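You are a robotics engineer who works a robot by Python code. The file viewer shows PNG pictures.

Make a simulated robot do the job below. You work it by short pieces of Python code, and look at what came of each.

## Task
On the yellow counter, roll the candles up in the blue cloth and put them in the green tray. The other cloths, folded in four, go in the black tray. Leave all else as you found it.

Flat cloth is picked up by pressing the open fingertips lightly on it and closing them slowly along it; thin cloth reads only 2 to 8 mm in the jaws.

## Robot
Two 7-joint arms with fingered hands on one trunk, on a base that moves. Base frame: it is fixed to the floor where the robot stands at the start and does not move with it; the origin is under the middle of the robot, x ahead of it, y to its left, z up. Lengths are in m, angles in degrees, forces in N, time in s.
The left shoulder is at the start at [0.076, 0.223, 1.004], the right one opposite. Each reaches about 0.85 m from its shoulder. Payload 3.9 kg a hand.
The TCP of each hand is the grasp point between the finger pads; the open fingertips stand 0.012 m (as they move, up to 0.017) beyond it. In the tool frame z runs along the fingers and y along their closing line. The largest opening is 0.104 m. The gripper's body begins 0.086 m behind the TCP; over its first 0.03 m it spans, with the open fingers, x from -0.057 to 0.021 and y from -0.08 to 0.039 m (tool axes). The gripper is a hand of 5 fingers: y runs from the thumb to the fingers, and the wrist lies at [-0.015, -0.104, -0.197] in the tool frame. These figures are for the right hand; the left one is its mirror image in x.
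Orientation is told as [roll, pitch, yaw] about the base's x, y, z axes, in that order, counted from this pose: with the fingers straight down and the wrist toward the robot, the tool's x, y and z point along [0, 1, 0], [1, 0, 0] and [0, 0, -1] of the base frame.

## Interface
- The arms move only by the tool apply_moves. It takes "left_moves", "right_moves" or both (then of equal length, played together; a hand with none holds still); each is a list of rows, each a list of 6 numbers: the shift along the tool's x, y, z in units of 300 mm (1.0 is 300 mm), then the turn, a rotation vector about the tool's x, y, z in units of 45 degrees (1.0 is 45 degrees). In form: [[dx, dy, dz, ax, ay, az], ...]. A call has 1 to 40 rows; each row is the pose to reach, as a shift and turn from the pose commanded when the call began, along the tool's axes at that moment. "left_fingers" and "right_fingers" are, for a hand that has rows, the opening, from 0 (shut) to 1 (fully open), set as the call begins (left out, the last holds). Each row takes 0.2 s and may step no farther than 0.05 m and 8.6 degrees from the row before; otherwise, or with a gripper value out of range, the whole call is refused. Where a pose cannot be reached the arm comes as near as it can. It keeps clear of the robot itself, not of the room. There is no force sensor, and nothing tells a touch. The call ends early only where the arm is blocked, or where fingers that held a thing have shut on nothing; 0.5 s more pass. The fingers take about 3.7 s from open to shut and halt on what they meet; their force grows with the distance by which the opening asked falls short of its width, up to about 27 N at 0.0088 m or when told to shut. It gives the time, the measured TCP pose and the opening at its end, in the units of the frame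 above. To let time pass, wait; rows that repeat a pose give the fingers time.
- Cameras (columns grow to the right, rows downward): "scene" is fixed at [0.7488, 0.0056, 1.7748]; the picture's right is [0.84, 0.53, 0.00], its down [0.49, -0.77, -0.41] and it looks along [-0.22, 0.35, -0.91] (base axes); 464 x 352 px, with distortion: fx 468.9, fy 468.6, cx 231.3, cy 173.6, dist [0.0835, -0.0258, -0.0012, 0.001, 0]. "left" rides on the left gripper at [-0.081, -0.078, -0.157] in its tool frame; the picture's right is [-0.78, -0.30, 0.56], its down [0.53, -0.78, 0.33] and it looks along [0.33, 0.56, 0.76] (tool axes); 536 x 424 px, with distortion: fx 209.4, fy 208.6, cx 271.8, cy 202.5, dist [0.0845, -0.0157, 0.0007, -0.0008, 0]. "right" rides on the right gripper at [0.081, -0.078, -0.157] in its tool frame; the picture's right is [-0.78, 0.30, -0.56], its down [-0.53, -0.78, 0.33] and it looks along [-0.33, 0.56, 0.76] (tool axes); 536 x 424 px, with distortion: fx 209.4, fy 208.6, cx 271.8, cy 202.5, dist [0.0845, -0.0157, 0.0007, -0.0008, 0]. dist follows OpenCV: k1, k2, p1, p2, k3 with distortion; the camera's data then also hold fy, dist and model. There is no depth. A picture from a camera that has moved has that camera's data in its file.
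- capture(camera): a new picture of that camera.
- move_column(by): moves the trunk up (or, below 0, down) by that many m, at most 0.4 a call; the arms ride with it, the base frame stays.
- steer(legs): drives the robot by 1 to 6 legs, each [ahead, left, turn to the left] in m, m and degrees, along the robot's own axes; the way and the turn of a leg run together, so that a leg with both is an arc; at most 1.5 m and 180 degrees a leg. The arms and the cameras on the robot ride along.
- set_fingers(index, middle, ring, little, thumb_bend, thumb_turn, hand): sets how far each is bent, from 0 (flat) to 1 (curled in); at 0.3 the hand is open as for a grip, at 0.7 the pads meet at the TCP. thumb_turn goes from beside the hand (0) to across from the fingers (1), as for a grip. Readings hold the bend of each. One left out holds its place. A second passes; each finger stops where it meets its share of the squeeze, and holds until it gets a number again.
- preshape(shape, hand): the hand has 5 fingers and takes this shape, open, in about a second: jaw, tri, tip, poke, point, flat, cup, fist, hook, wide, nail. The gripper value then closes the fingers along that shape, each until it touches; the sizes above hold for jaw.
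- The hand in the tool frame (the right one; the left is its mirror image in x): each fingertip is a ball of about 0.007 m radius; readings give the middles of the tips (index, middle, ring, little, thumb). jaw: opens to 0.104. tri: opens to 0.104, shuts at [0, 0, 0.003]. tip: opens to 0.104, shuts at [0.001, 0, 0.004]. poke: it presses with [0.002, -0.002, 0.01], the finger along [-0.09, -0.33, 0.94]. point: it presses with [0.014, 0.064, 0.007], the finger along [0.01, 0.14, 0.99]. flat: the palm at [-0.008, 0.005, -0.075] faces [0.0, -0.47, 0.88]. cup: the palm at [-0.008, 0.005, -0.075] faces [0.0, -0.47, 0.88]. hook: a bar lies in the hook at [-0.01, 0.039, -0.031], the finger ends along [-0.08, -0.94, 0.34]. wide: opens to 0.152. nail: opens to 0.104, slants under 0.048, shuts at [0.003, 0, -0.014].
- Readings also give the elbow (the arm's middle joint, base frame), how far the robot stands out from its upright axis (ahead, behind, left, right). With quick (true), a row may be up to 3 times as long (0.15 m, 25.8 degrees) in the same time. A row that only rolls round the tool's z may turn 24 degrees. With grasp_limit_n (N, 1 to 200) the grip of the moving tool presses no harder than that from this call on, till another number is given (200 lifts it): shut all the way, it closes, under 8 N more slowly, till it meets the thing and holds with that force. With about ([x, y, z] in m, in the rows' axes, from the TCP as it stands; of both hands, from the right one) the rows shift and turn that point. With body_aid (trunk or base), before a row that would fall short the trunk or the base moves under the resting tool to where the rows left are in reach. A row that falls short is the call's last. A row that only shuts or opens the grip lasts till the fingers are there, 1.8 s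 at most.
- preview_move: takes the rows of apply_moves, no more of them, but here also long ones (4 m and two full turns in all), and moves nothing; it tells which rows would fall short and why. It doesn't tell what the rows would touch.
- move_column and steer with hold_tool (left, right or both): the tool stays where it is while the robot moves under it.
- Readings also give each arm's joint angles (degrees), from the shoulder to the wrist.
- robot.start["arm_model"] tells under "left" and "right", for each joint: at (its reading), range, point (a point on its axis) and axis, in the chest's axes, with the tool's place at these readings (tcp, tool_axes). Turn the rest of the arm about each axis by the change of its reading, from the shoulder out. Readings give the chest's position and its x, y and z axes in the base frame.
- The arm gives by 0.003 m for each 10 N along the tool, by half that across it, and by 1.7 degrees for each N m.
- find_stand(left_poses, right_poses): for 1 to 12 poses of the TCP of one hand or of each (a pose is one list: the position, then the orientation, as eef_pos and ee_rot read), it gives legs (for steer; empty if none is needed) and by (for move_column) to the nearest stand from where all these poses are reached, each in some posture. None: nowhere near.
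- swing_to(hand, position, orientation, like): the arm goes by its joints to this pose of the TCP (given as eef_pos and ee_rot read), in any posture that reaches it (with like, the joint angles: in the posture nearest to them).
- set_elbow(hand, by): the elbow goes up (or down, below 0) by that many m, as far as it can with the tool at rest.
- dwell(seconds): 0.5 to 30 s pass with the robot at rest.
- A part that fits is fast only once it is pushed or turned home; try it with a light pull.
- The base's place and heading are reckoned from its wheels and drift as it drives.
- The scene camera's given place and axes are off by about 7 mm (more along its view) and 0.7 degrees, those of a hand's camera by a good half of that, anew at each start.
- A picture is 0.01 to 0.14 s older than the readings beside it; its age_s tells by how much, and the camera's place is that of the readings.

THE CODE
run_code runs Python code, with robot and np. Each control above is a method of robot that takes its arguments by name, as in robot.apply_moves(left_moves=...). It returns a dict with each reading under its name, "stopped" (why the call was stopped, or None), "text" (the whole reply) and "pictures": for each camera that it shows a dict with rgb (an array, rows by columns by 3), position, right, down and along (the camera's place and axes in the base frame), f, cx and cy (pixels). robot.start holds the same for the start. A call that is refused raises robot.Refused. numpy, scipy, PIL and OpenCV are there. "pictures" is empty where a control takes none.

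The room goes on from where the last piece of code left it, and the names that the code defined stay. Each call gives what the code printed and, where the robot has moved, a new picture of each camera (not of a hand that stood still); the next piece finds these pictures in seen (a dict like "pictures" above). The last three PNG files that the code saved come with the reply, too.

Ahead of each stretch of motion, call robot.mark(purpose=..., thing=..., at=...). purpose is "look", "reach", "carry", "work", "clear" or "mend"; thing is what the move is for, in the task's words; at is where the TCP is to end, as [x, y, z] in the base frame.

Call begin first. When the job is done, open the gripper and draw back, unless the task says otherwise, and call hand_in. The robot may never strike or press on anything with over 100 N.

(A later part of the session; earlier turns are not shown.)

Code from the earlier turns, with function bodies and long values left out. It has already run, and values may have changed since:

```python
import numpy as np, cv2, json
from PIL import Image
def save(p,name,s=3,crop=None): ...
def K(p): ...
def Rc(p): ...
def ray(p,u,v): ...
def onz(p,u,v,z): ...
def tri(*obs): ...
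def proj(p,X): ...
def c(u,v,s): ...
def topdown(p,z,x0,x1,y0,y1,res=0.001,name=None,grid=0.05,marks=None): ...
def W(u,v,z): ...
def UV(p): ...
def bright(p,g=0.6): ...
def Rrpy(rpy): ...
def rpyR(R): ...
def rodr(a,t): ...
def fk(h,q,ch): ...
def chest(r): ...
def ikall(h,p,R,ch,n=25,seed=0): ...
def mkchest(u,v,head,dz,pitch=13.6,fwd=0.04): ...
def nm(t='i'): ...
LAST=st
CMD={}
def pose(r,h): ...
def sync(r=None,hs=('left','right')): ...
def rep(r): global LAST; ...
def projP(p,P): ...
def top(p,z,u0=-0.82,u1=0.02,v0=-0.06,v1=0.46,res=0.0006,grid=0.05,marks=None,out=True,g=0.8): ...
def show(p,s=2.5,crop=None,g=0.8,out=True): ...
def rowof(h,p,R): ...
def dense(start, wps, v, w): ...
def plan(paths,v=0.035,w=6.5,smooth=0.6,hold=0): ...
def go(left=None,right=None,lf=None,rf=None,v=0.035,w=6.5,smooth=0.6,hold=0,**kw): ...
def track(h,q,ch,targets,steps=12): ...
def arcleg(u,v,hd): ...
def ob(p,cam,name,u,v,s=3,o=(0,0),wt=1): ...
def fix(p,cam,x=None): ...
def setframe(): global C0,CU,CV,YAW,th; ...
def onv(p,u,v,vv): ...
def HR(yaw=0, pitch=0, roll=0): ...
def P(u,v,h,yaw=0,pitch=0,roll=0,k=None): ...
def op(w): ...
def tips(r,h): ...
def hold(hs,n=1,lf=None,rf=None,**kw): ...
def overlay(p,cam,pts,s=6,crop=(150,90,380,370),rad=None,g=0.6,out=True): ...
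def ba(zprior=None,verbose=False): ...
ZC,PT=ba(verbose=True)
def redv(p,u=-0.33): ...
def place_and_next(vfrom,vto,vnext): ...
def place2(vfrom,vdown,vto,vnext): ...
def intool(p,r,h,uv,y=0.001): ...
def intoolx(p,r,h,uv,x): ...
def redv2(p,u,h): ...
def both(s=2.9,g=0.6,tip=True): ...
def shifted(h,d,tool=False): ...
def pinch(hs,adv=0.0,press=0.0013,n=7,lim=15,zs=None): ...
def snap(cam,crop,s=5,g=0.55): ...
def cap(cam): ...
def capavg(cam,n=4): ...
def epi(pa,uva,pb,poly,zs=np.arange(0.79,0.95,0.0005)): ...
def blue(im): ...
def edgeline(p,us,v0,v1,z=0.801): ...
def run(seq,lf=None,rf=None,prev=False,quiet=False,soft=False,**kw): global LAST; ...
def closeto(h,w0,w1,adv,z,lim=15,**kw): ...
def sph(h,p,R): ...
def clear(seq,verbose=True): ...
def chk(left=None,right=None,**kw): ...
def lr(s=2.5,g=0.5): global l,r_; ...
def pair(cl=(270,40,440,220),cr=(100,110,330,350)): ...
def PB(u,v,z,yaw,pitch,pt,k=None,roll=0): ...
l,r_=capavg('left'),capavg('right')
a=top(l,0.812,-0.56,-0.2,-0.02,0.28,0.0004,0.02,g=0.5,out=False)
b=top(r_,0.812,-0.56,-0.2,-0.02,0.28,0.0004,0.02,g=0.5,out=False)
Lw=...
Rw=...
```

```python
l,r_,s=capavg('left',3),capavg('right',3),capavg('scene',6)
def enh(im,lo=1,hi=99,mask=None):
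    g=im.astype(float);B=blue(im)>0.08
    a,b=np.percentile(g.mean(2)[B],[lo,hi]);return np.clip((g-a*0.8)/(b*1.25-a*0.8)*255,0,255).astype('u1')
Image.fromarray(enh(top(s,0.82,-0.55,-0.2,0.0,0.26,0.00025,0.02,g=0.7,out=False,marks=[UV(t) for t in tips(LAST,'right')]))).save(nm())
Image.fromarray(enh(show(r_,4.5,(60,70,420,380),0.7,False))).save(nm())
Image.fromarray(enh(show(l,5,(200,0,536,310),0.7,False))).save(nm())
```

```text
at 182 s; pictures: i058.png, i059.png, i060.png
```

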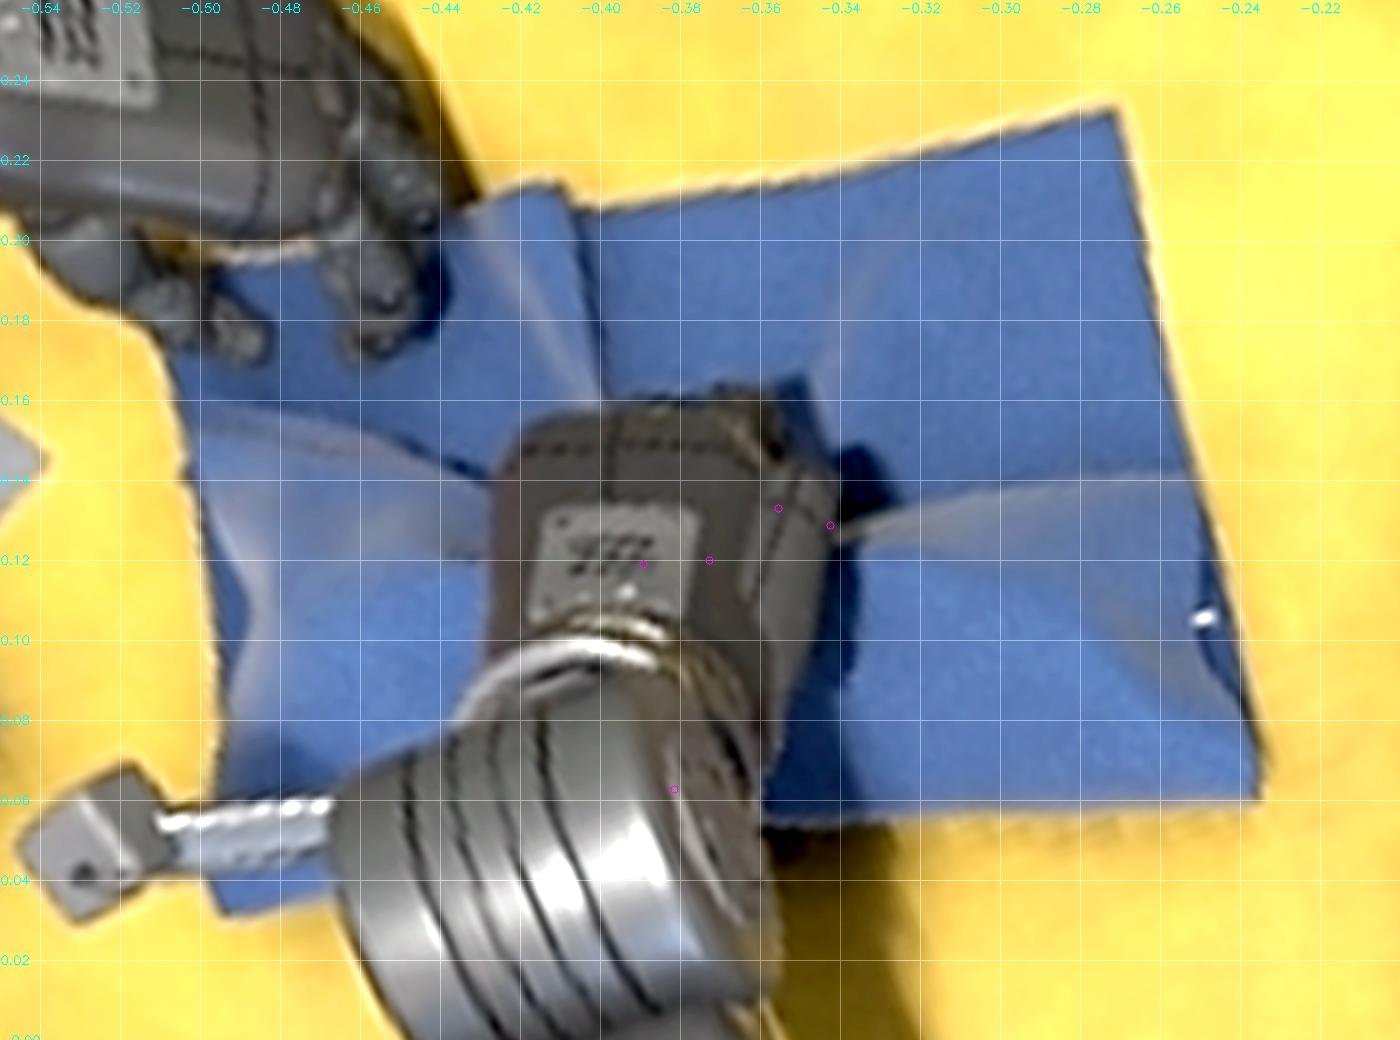

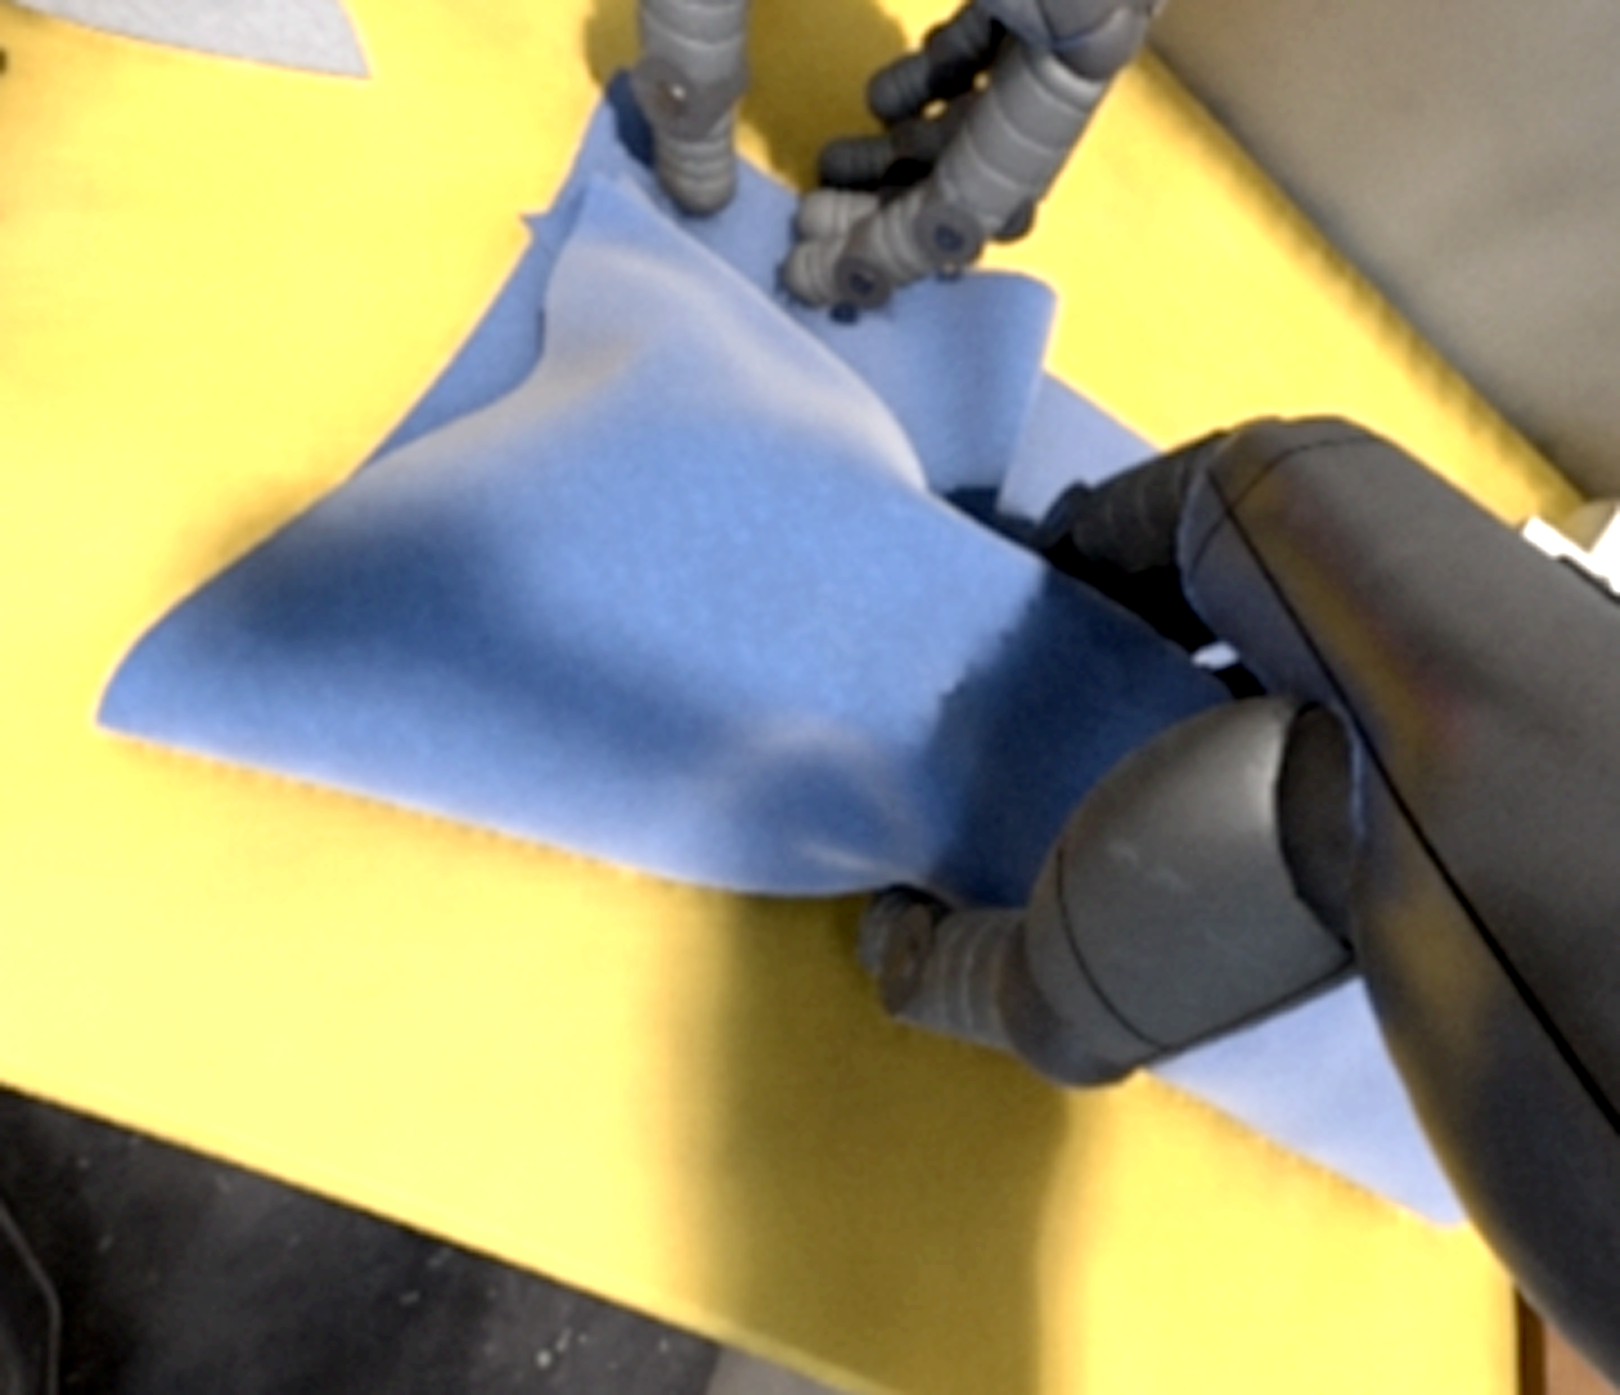

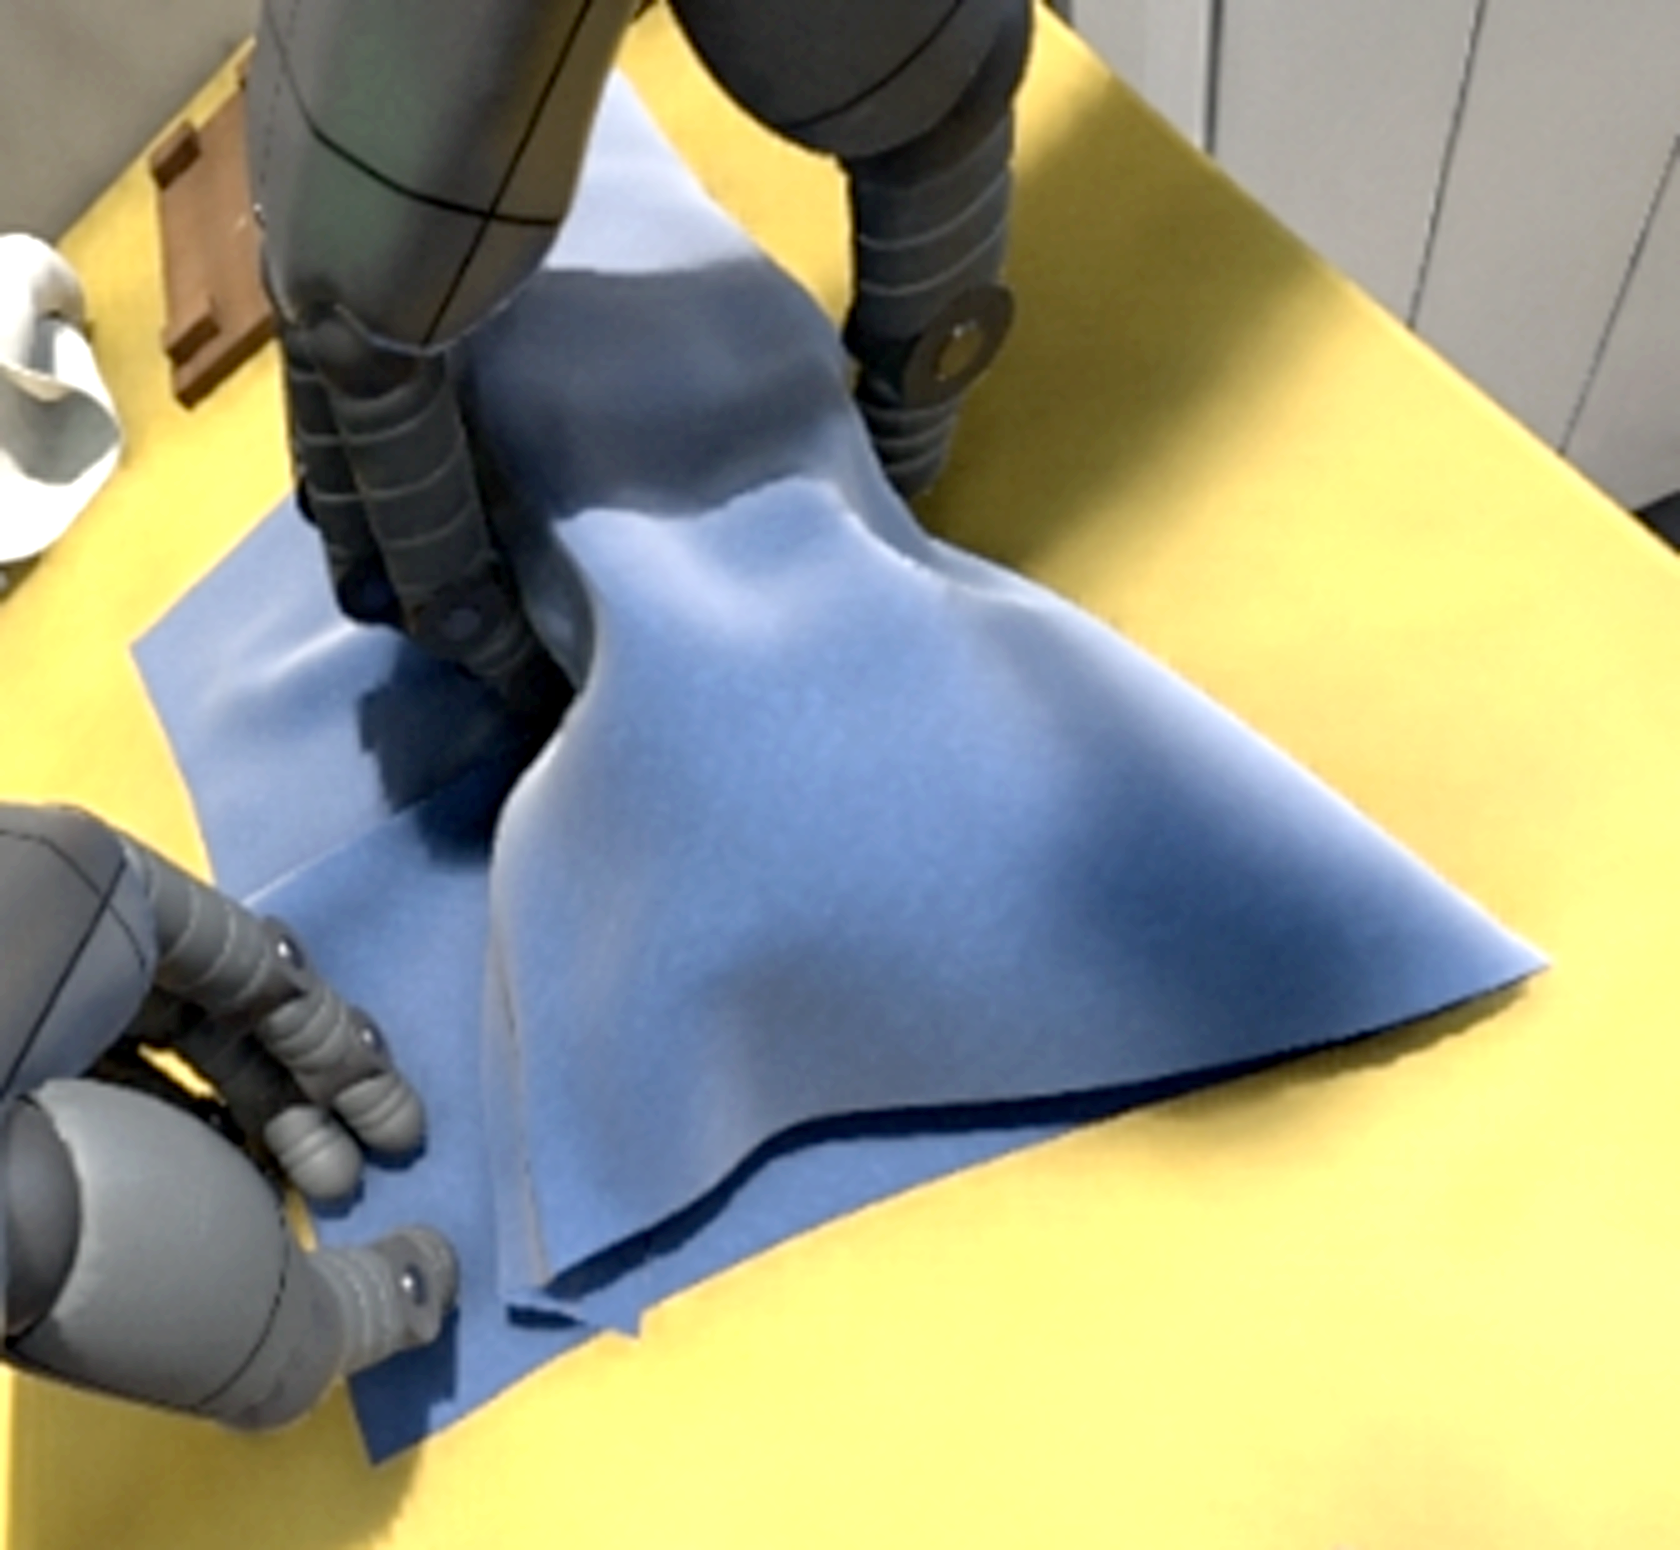

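```python
robot.mark(purpose='reach',thing='blue cloth',at=list(W(-0.417,0.197,ZC+0.0155)))
Lw=[P(-0.478,0.184,0.03,-76,4,k=0.5),P(-0.45,0.192,0.052,-66,12,k=0.6),P(-0.418,0.197,0.046,-60,12,k=0.6),P(-0.418,0.197,0.016,-60,10,k=0.3)]
chk(Lw+[P(-0.42,0.232,0.018,-55,20)])
r=go(left=Lw,lf=op(0.042),grasp_limit_n=15);lr()
```

```text
clear {('left', 'shelf'): (0.025, 2, 0), ('left', 'brL2'): (0.034, 2, 0), ('left', 'counter'): (0.028, 12, 9), 'hands': (0.014, 8, (5, 5))}
14 rows every row is in reach
left 
t 185.0 stopped None
  left uvz [-0.4182  0.1973  0.818 ] rot [0.0, -9.9, 41.4] w 0.0428 elb [-0.79 -0.04  1.04] q [51, -1, -67, 55, 51, -37, -7]
  right uvz [-0.3824  0.0888  0.812 ] rot [0.1, -0.4, 103.5] w 0.0443 elb [-0.27 -0.3   0.94] q [6, 22, -19, 110, 13, -71, 18]
at 185 s; pictures: scene, left, i061.png
```

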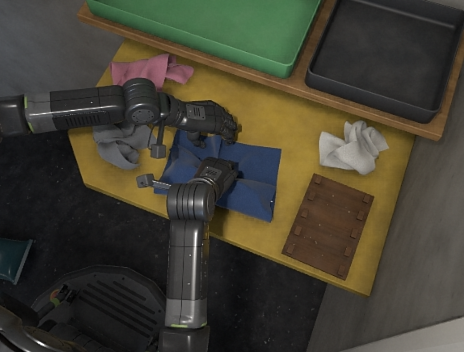

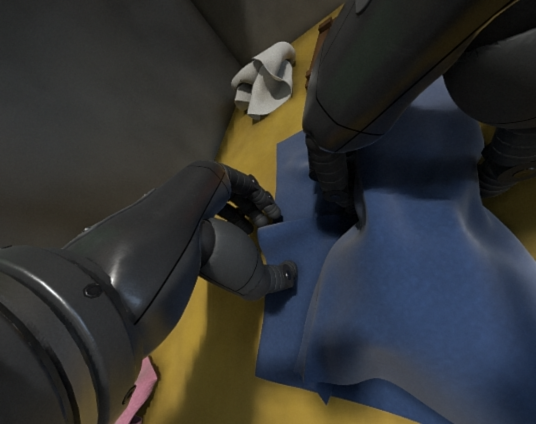

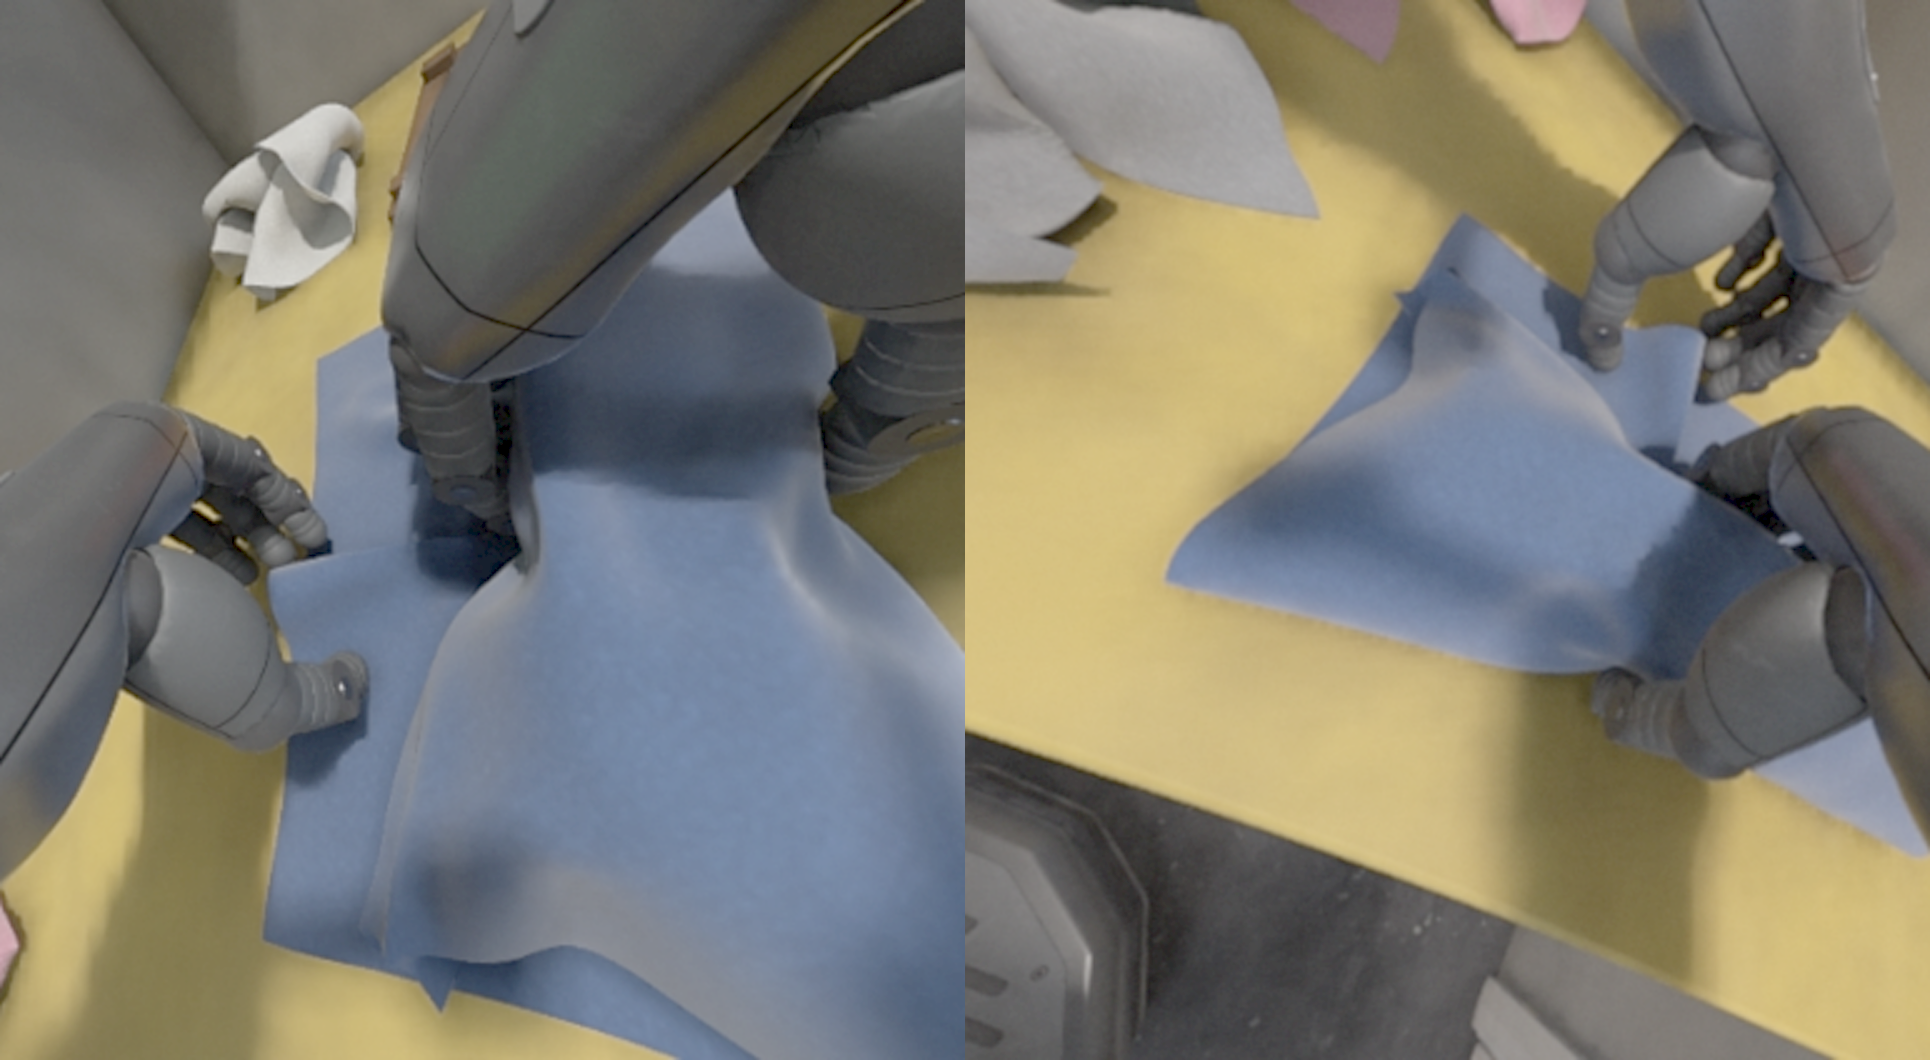

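```python
r=go(left=[P(-0.412,0.193,0.0135,-62,7)],lf=0,v=0.0015,grasp_limit_n=20,hold=3,soft=True);print(r['left_fingertips'])
a=snap('left',(200,150,400,330),4.5)
robot.mark(purpose='work',thing='blue cloth',at=list(W(-0.417,0.222,ZC+0.016)))
r=go(left=[P(-0.413,0.198,0.015,-60,9)],right=[shifted('right',[0,-0.004,0])],rf=op(0.052),v=0.003,soft=True);print(r['right_fingertips'])
r=go(left=[P(-0.417,0.218,0.016,-56,15)],right=[shifted('right',[0.001,-0.014,0])],v=0.005,soft=True);print(r['right_fingertips'],r['left_fingertips'])
Image.fromarray(a).save(nm());lr()
```

```text
t 187.5 stopped None
  left uvz [-0.4118  0.1931  0.8158] rot [-0.1, -7.2, 39.6] w 0.0 elb [-0.78 -0.02  1.07] q [57, -2, -78, 51, 60, -35, -6]
  right uvz [-0.3824  0.0889  0.8119] rot [0.1, -0.4, 103.5] w 0.0446 elb [-0.27 -0.3   0.94] q [6, 22, -19, 110, 12, -71, 18]
[[-0.0073, 0.0033, 0.004], [0.0106, 0.0019, 0.0036], [0.0279, -0.0004, -0.0001], [0.043, 0.0015, -0.0118], [0.0011, -0.008, 0.0043]]
t 188.7 stopped None
  left uvz [-0.4132  0.198   0.8172] rot [-0.1, -8.8, 41.4] w 0.0 elb [-0.78 -0.02  1.07] q [58, -1, -81, 52, 59, -32, 0]
  right uvz [-0.3825  0.085   0.8117] rot [0.1, -0.4, 103.5] w 0.0518 elb [-0.27 -0.3   0.94] q [6, 22, -19, 110, 12, -71, 19]
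[[0.0063, 0.0329, 0.0036], [-0.0105, 0.0332, 0.0044], [-0.028, 0.0334, 0.0004], [-0.0425, 0.0373, -0.0117], [-0.0002, -0.0339, 0.0032]]
t 190.4 stopped None
  left uvz [-0.4175  0.2172  0.8181] rot [-0.2, -15.0, 45.5] w 0.0 elb [-0.79 -0.02  1.06] q [56, 0, -78, 53, 52, -26, 5]
  right uvz [-0.3814  0.0711  0.812 ] rot [0.1, -0.4, 103.5] w 0.0521 elb [-0.27 -0.31  0.94] q [3, 23, -19, 113, 12, -71, 19]
[[0.0063, 0.0329, 0.0036], [-0.0105, 0.0332, 0.0044], [-0.028, 0.0334, 0.0004], [-0.0429, 0.035, -0.0123], [-0.0002, -0.0339, 0.0032]] [[-0.0056, 0.0032, 0.0039], [0.0106, 0.0019, 0.0036], [0.0279, -0.0004, -0.0001], [0.043, 0.0015, -0.0118], [0.0011, -0.008, 0.0043]]
at 191 s; pictures: scene, right, left, i062.png, i063.png
```

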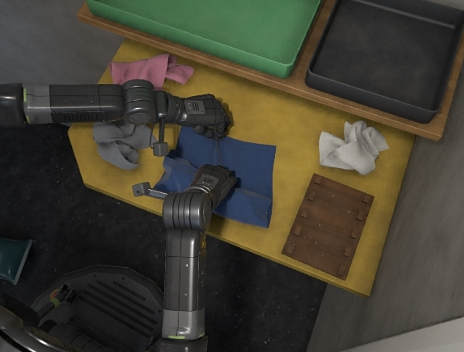

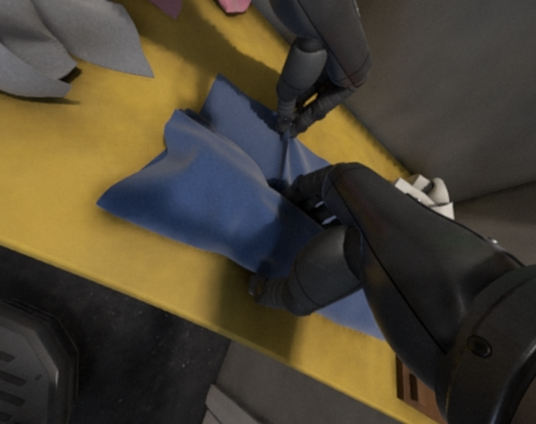

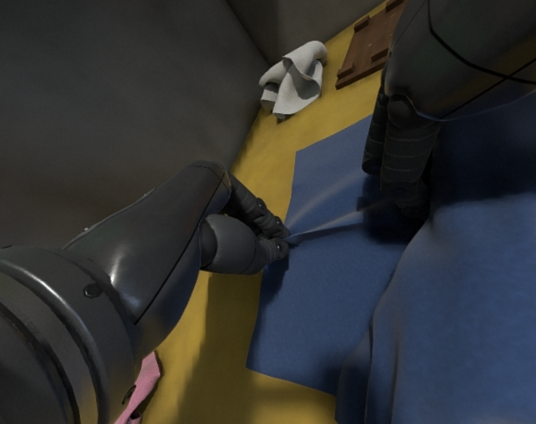

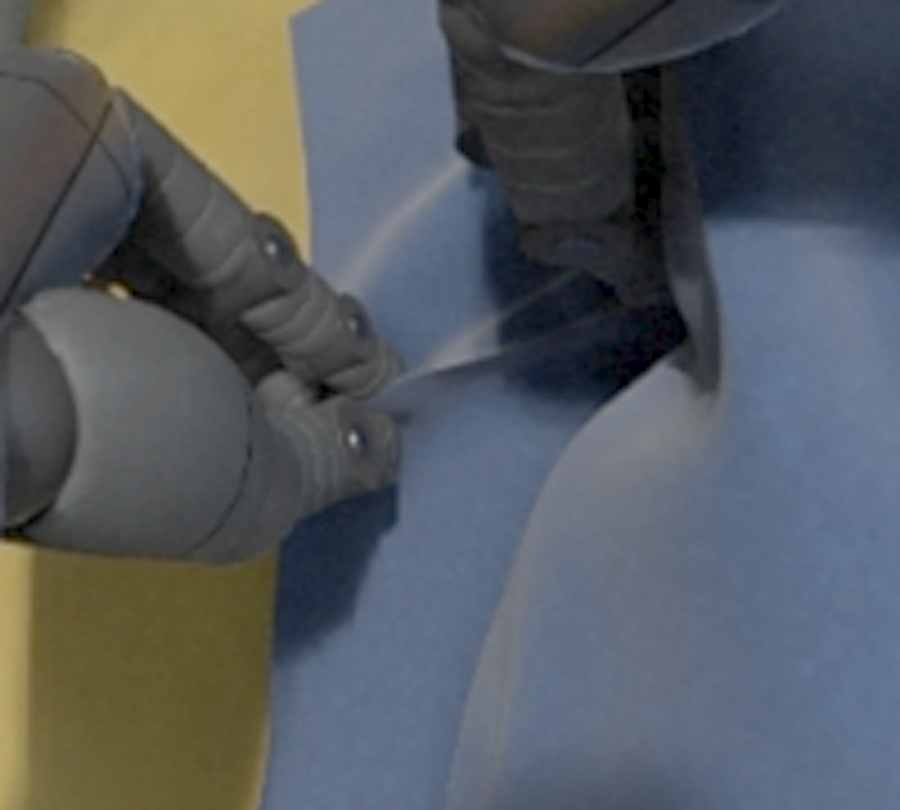

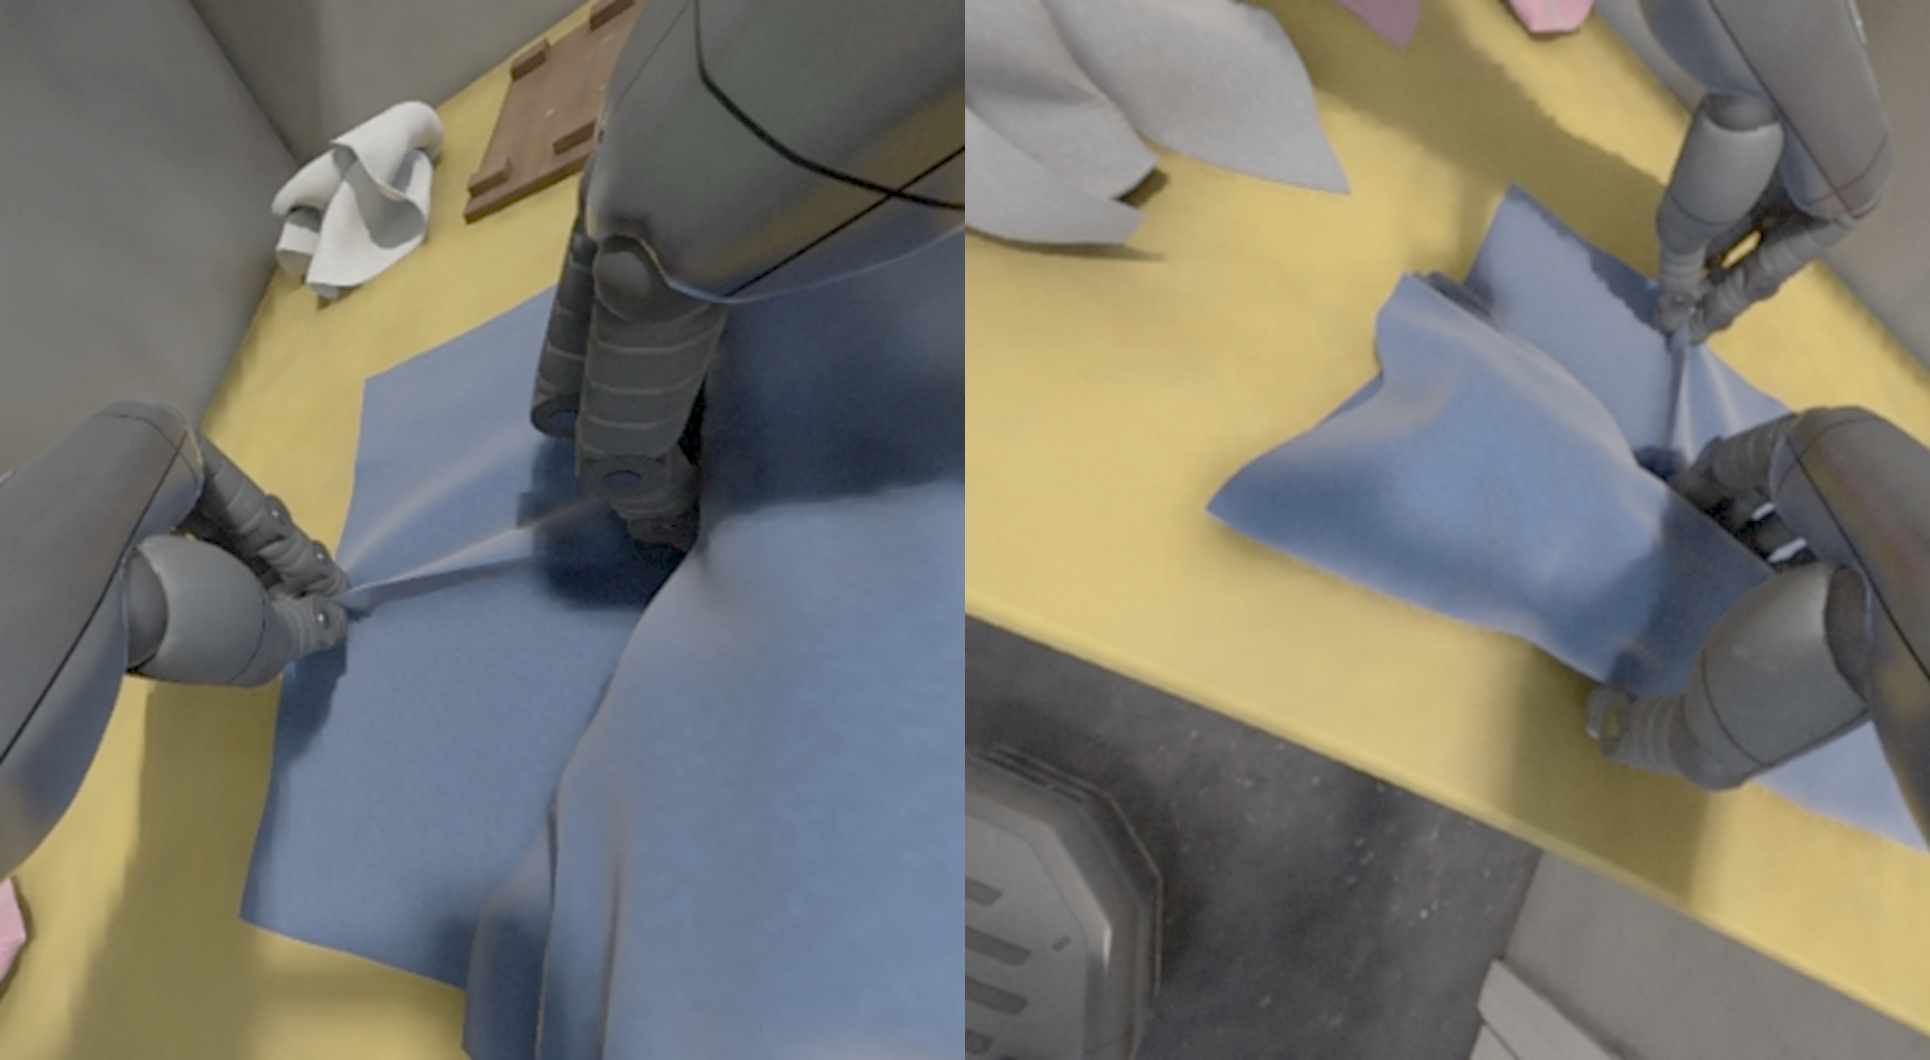

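```python
import inspect
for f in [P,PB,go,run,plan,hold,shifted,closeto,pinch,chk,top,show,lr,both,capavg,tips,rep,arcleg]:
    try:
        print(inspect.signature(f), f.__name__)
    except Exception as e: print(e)
s=capavg('scene',4)
show(s,3)
lr()
```

```text
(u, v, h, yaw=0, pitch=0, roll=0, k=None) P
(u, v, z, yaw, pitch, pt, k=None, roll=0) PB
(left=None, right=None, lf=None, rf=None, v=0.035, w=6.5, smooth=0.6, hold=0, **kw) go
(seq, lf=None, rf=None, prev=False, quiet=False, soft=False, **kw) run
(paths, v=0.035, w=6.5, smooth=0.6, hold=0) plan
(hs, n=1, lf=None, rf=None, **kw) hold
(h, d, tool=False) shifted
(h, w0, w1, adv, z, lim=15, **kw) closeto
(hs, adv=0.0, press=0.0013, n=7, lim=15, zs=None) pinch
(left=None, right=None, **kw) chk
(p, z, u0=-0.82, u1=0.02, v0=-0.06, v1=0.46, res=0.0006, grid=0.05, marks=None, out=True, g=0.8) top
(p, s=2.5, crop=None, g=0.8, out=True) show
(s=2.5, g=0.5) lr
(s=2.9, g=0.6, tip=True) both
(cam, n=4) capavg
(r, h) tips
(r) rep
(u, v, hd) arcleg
at 191 s; pictures: im064.png, i065.png
```

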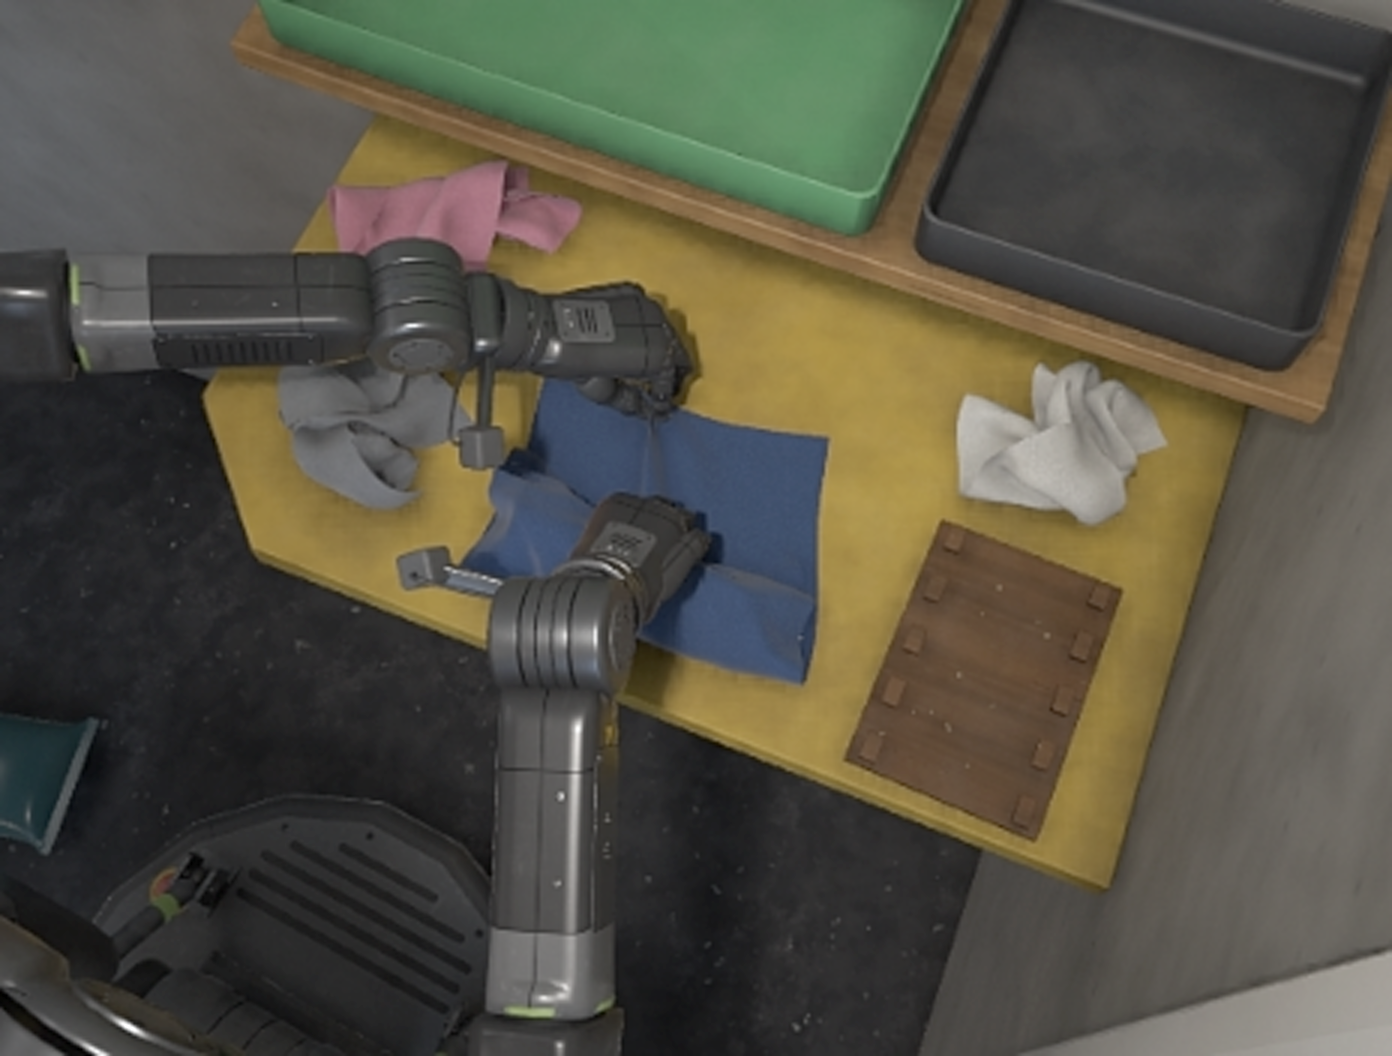

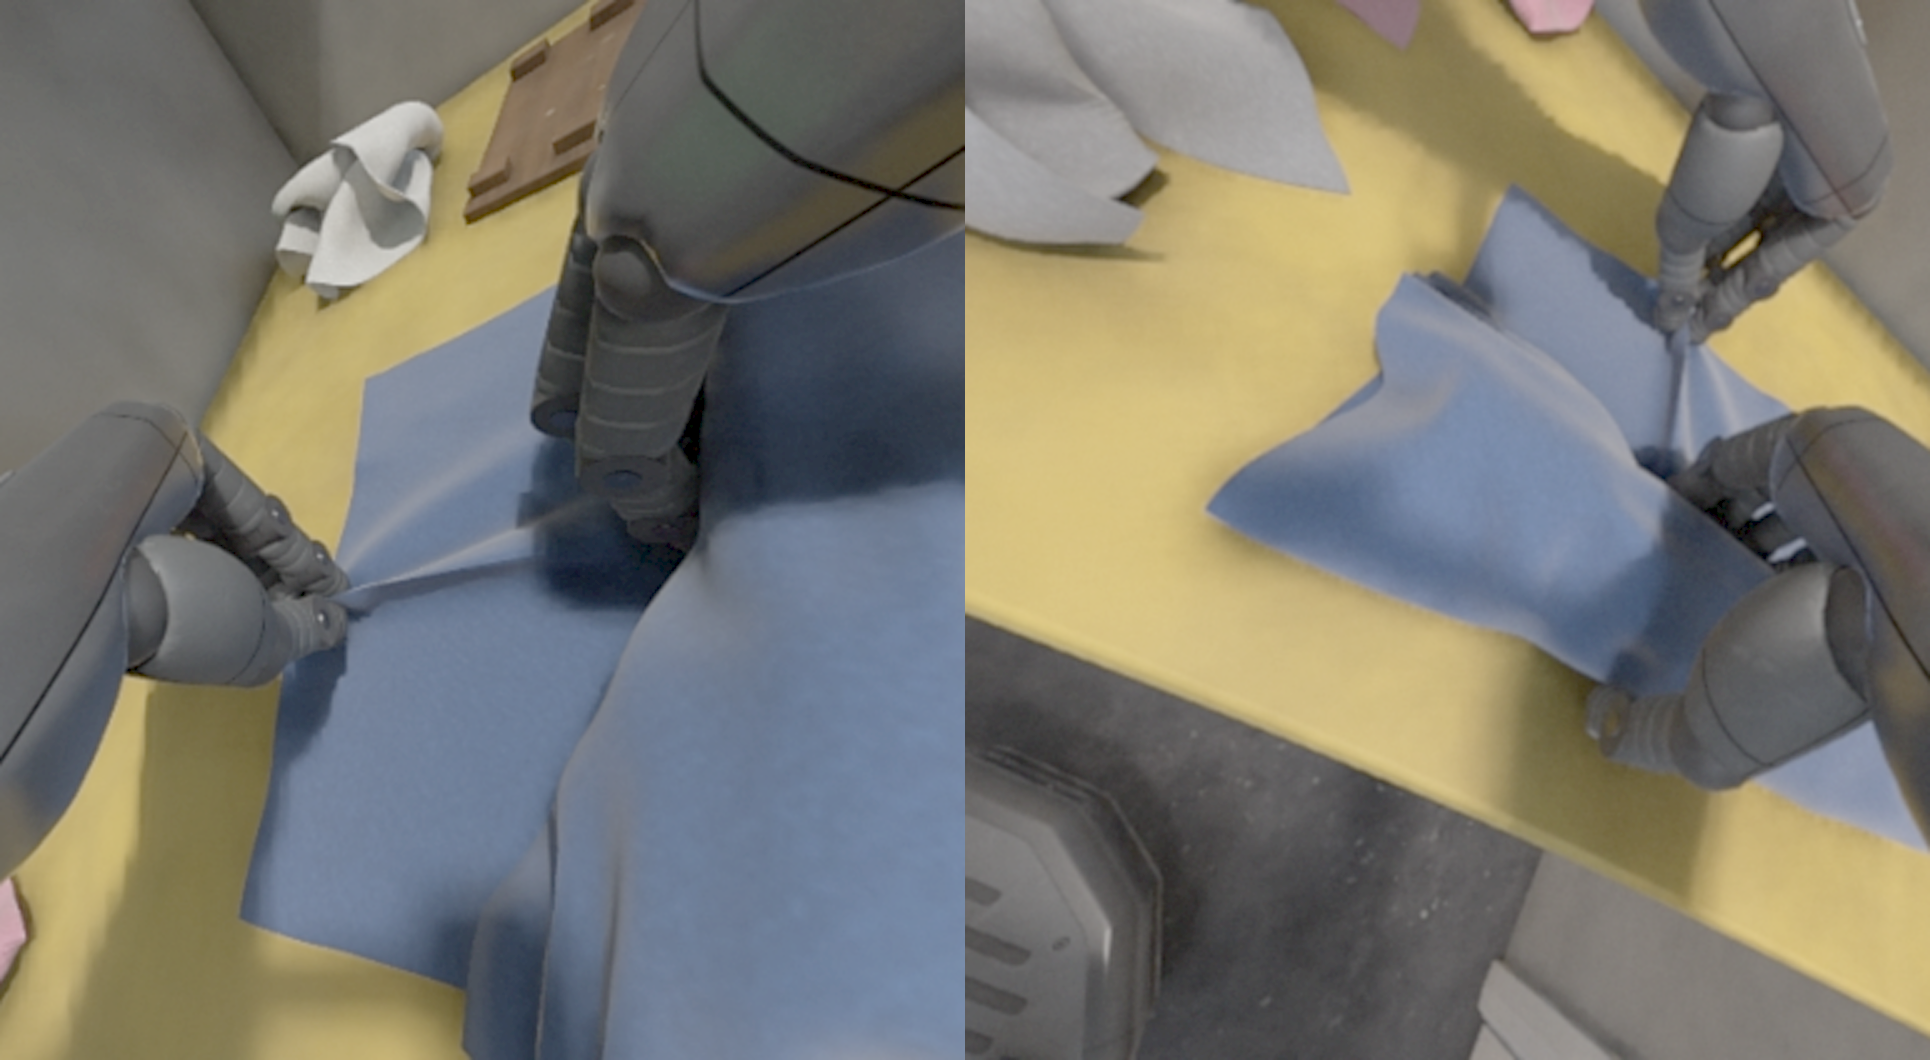

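```python
top(s,0.81,u0=-0.6,u1=-0.18,v0=-0.04,v1=0.28,res=0.0003,grid=0.02)
l=capavg('left',4); r_=capavg('right',4)
show(l,3,g=0.6); show(r_,3,g=0.6)
rep(LAST) if isinstance(LAST,dict) and 'text' in LAST else print(type(LAST))
print(CMD)
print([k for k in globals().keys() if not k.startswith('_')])
```

```text
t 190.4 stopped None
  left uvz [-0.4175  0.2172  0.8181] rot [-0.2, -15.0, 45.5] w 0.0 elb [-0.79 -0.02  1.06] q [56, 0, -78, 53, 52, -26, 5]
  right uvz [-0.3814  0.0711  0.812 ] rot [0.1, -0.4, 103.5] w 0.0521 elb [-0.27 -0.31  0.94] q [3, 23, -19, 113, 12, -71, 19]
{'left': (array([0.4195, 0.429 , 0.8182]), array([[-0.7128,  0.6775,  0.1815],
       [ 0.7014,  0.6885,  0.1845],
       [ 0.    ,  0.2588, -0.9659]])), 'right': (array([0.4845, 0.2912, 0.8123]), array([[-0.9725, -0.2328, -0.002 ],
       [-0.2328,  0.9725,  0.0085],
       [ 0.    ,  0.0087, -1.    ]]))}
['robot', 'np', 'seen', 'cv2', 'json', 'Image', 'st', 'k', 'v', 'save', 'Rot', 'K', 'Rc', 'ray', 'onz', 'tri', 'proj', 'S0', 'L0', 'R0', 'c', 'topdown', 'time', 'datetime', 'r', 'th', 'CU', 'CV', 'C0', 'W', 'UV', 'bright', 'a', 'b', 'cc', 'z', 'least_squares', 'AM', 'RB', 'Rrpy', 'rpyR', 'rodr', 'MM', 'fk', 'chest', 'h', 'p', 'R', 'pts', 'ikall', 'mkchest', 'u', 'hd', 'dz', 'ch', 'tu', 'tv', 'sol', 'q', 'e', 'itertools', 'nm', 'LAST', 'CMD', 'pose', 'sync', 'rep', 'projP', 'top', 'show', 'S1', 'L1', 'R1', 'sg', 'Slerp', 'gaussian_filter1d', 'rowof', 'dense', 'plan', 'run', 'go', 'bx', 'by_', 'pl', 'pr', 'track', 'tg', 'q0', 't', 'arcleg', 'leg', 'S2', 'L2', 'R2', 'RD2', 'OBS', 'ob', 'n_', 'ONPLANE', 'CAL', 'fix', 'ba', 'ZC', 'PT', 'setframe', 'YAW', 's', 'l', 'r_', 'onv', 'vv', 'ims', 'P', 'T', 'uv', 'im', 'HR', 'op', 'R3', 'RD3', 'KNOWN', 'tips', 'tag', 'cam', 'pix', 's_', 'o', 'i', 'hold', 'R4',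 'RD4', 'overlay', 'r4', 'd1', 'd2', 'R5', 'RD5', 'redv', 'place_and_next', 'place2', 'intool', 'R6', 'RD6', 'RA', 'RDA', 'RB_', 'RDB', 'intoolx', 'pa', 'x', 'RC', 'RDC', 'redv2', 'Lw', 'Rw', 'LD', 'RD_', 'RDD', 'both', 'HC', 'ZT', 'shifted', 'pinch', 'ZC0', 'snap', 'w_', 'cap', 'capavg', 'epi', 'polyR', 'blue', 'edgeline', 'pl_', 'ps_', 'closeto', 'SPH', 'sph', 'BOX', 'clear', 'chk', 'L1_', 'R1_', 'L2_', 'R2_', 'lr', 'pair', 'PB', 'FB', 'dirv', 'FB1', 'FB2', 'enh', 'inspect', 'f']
at 191 s; pictures: top066.png, im067.png, im068.png
```

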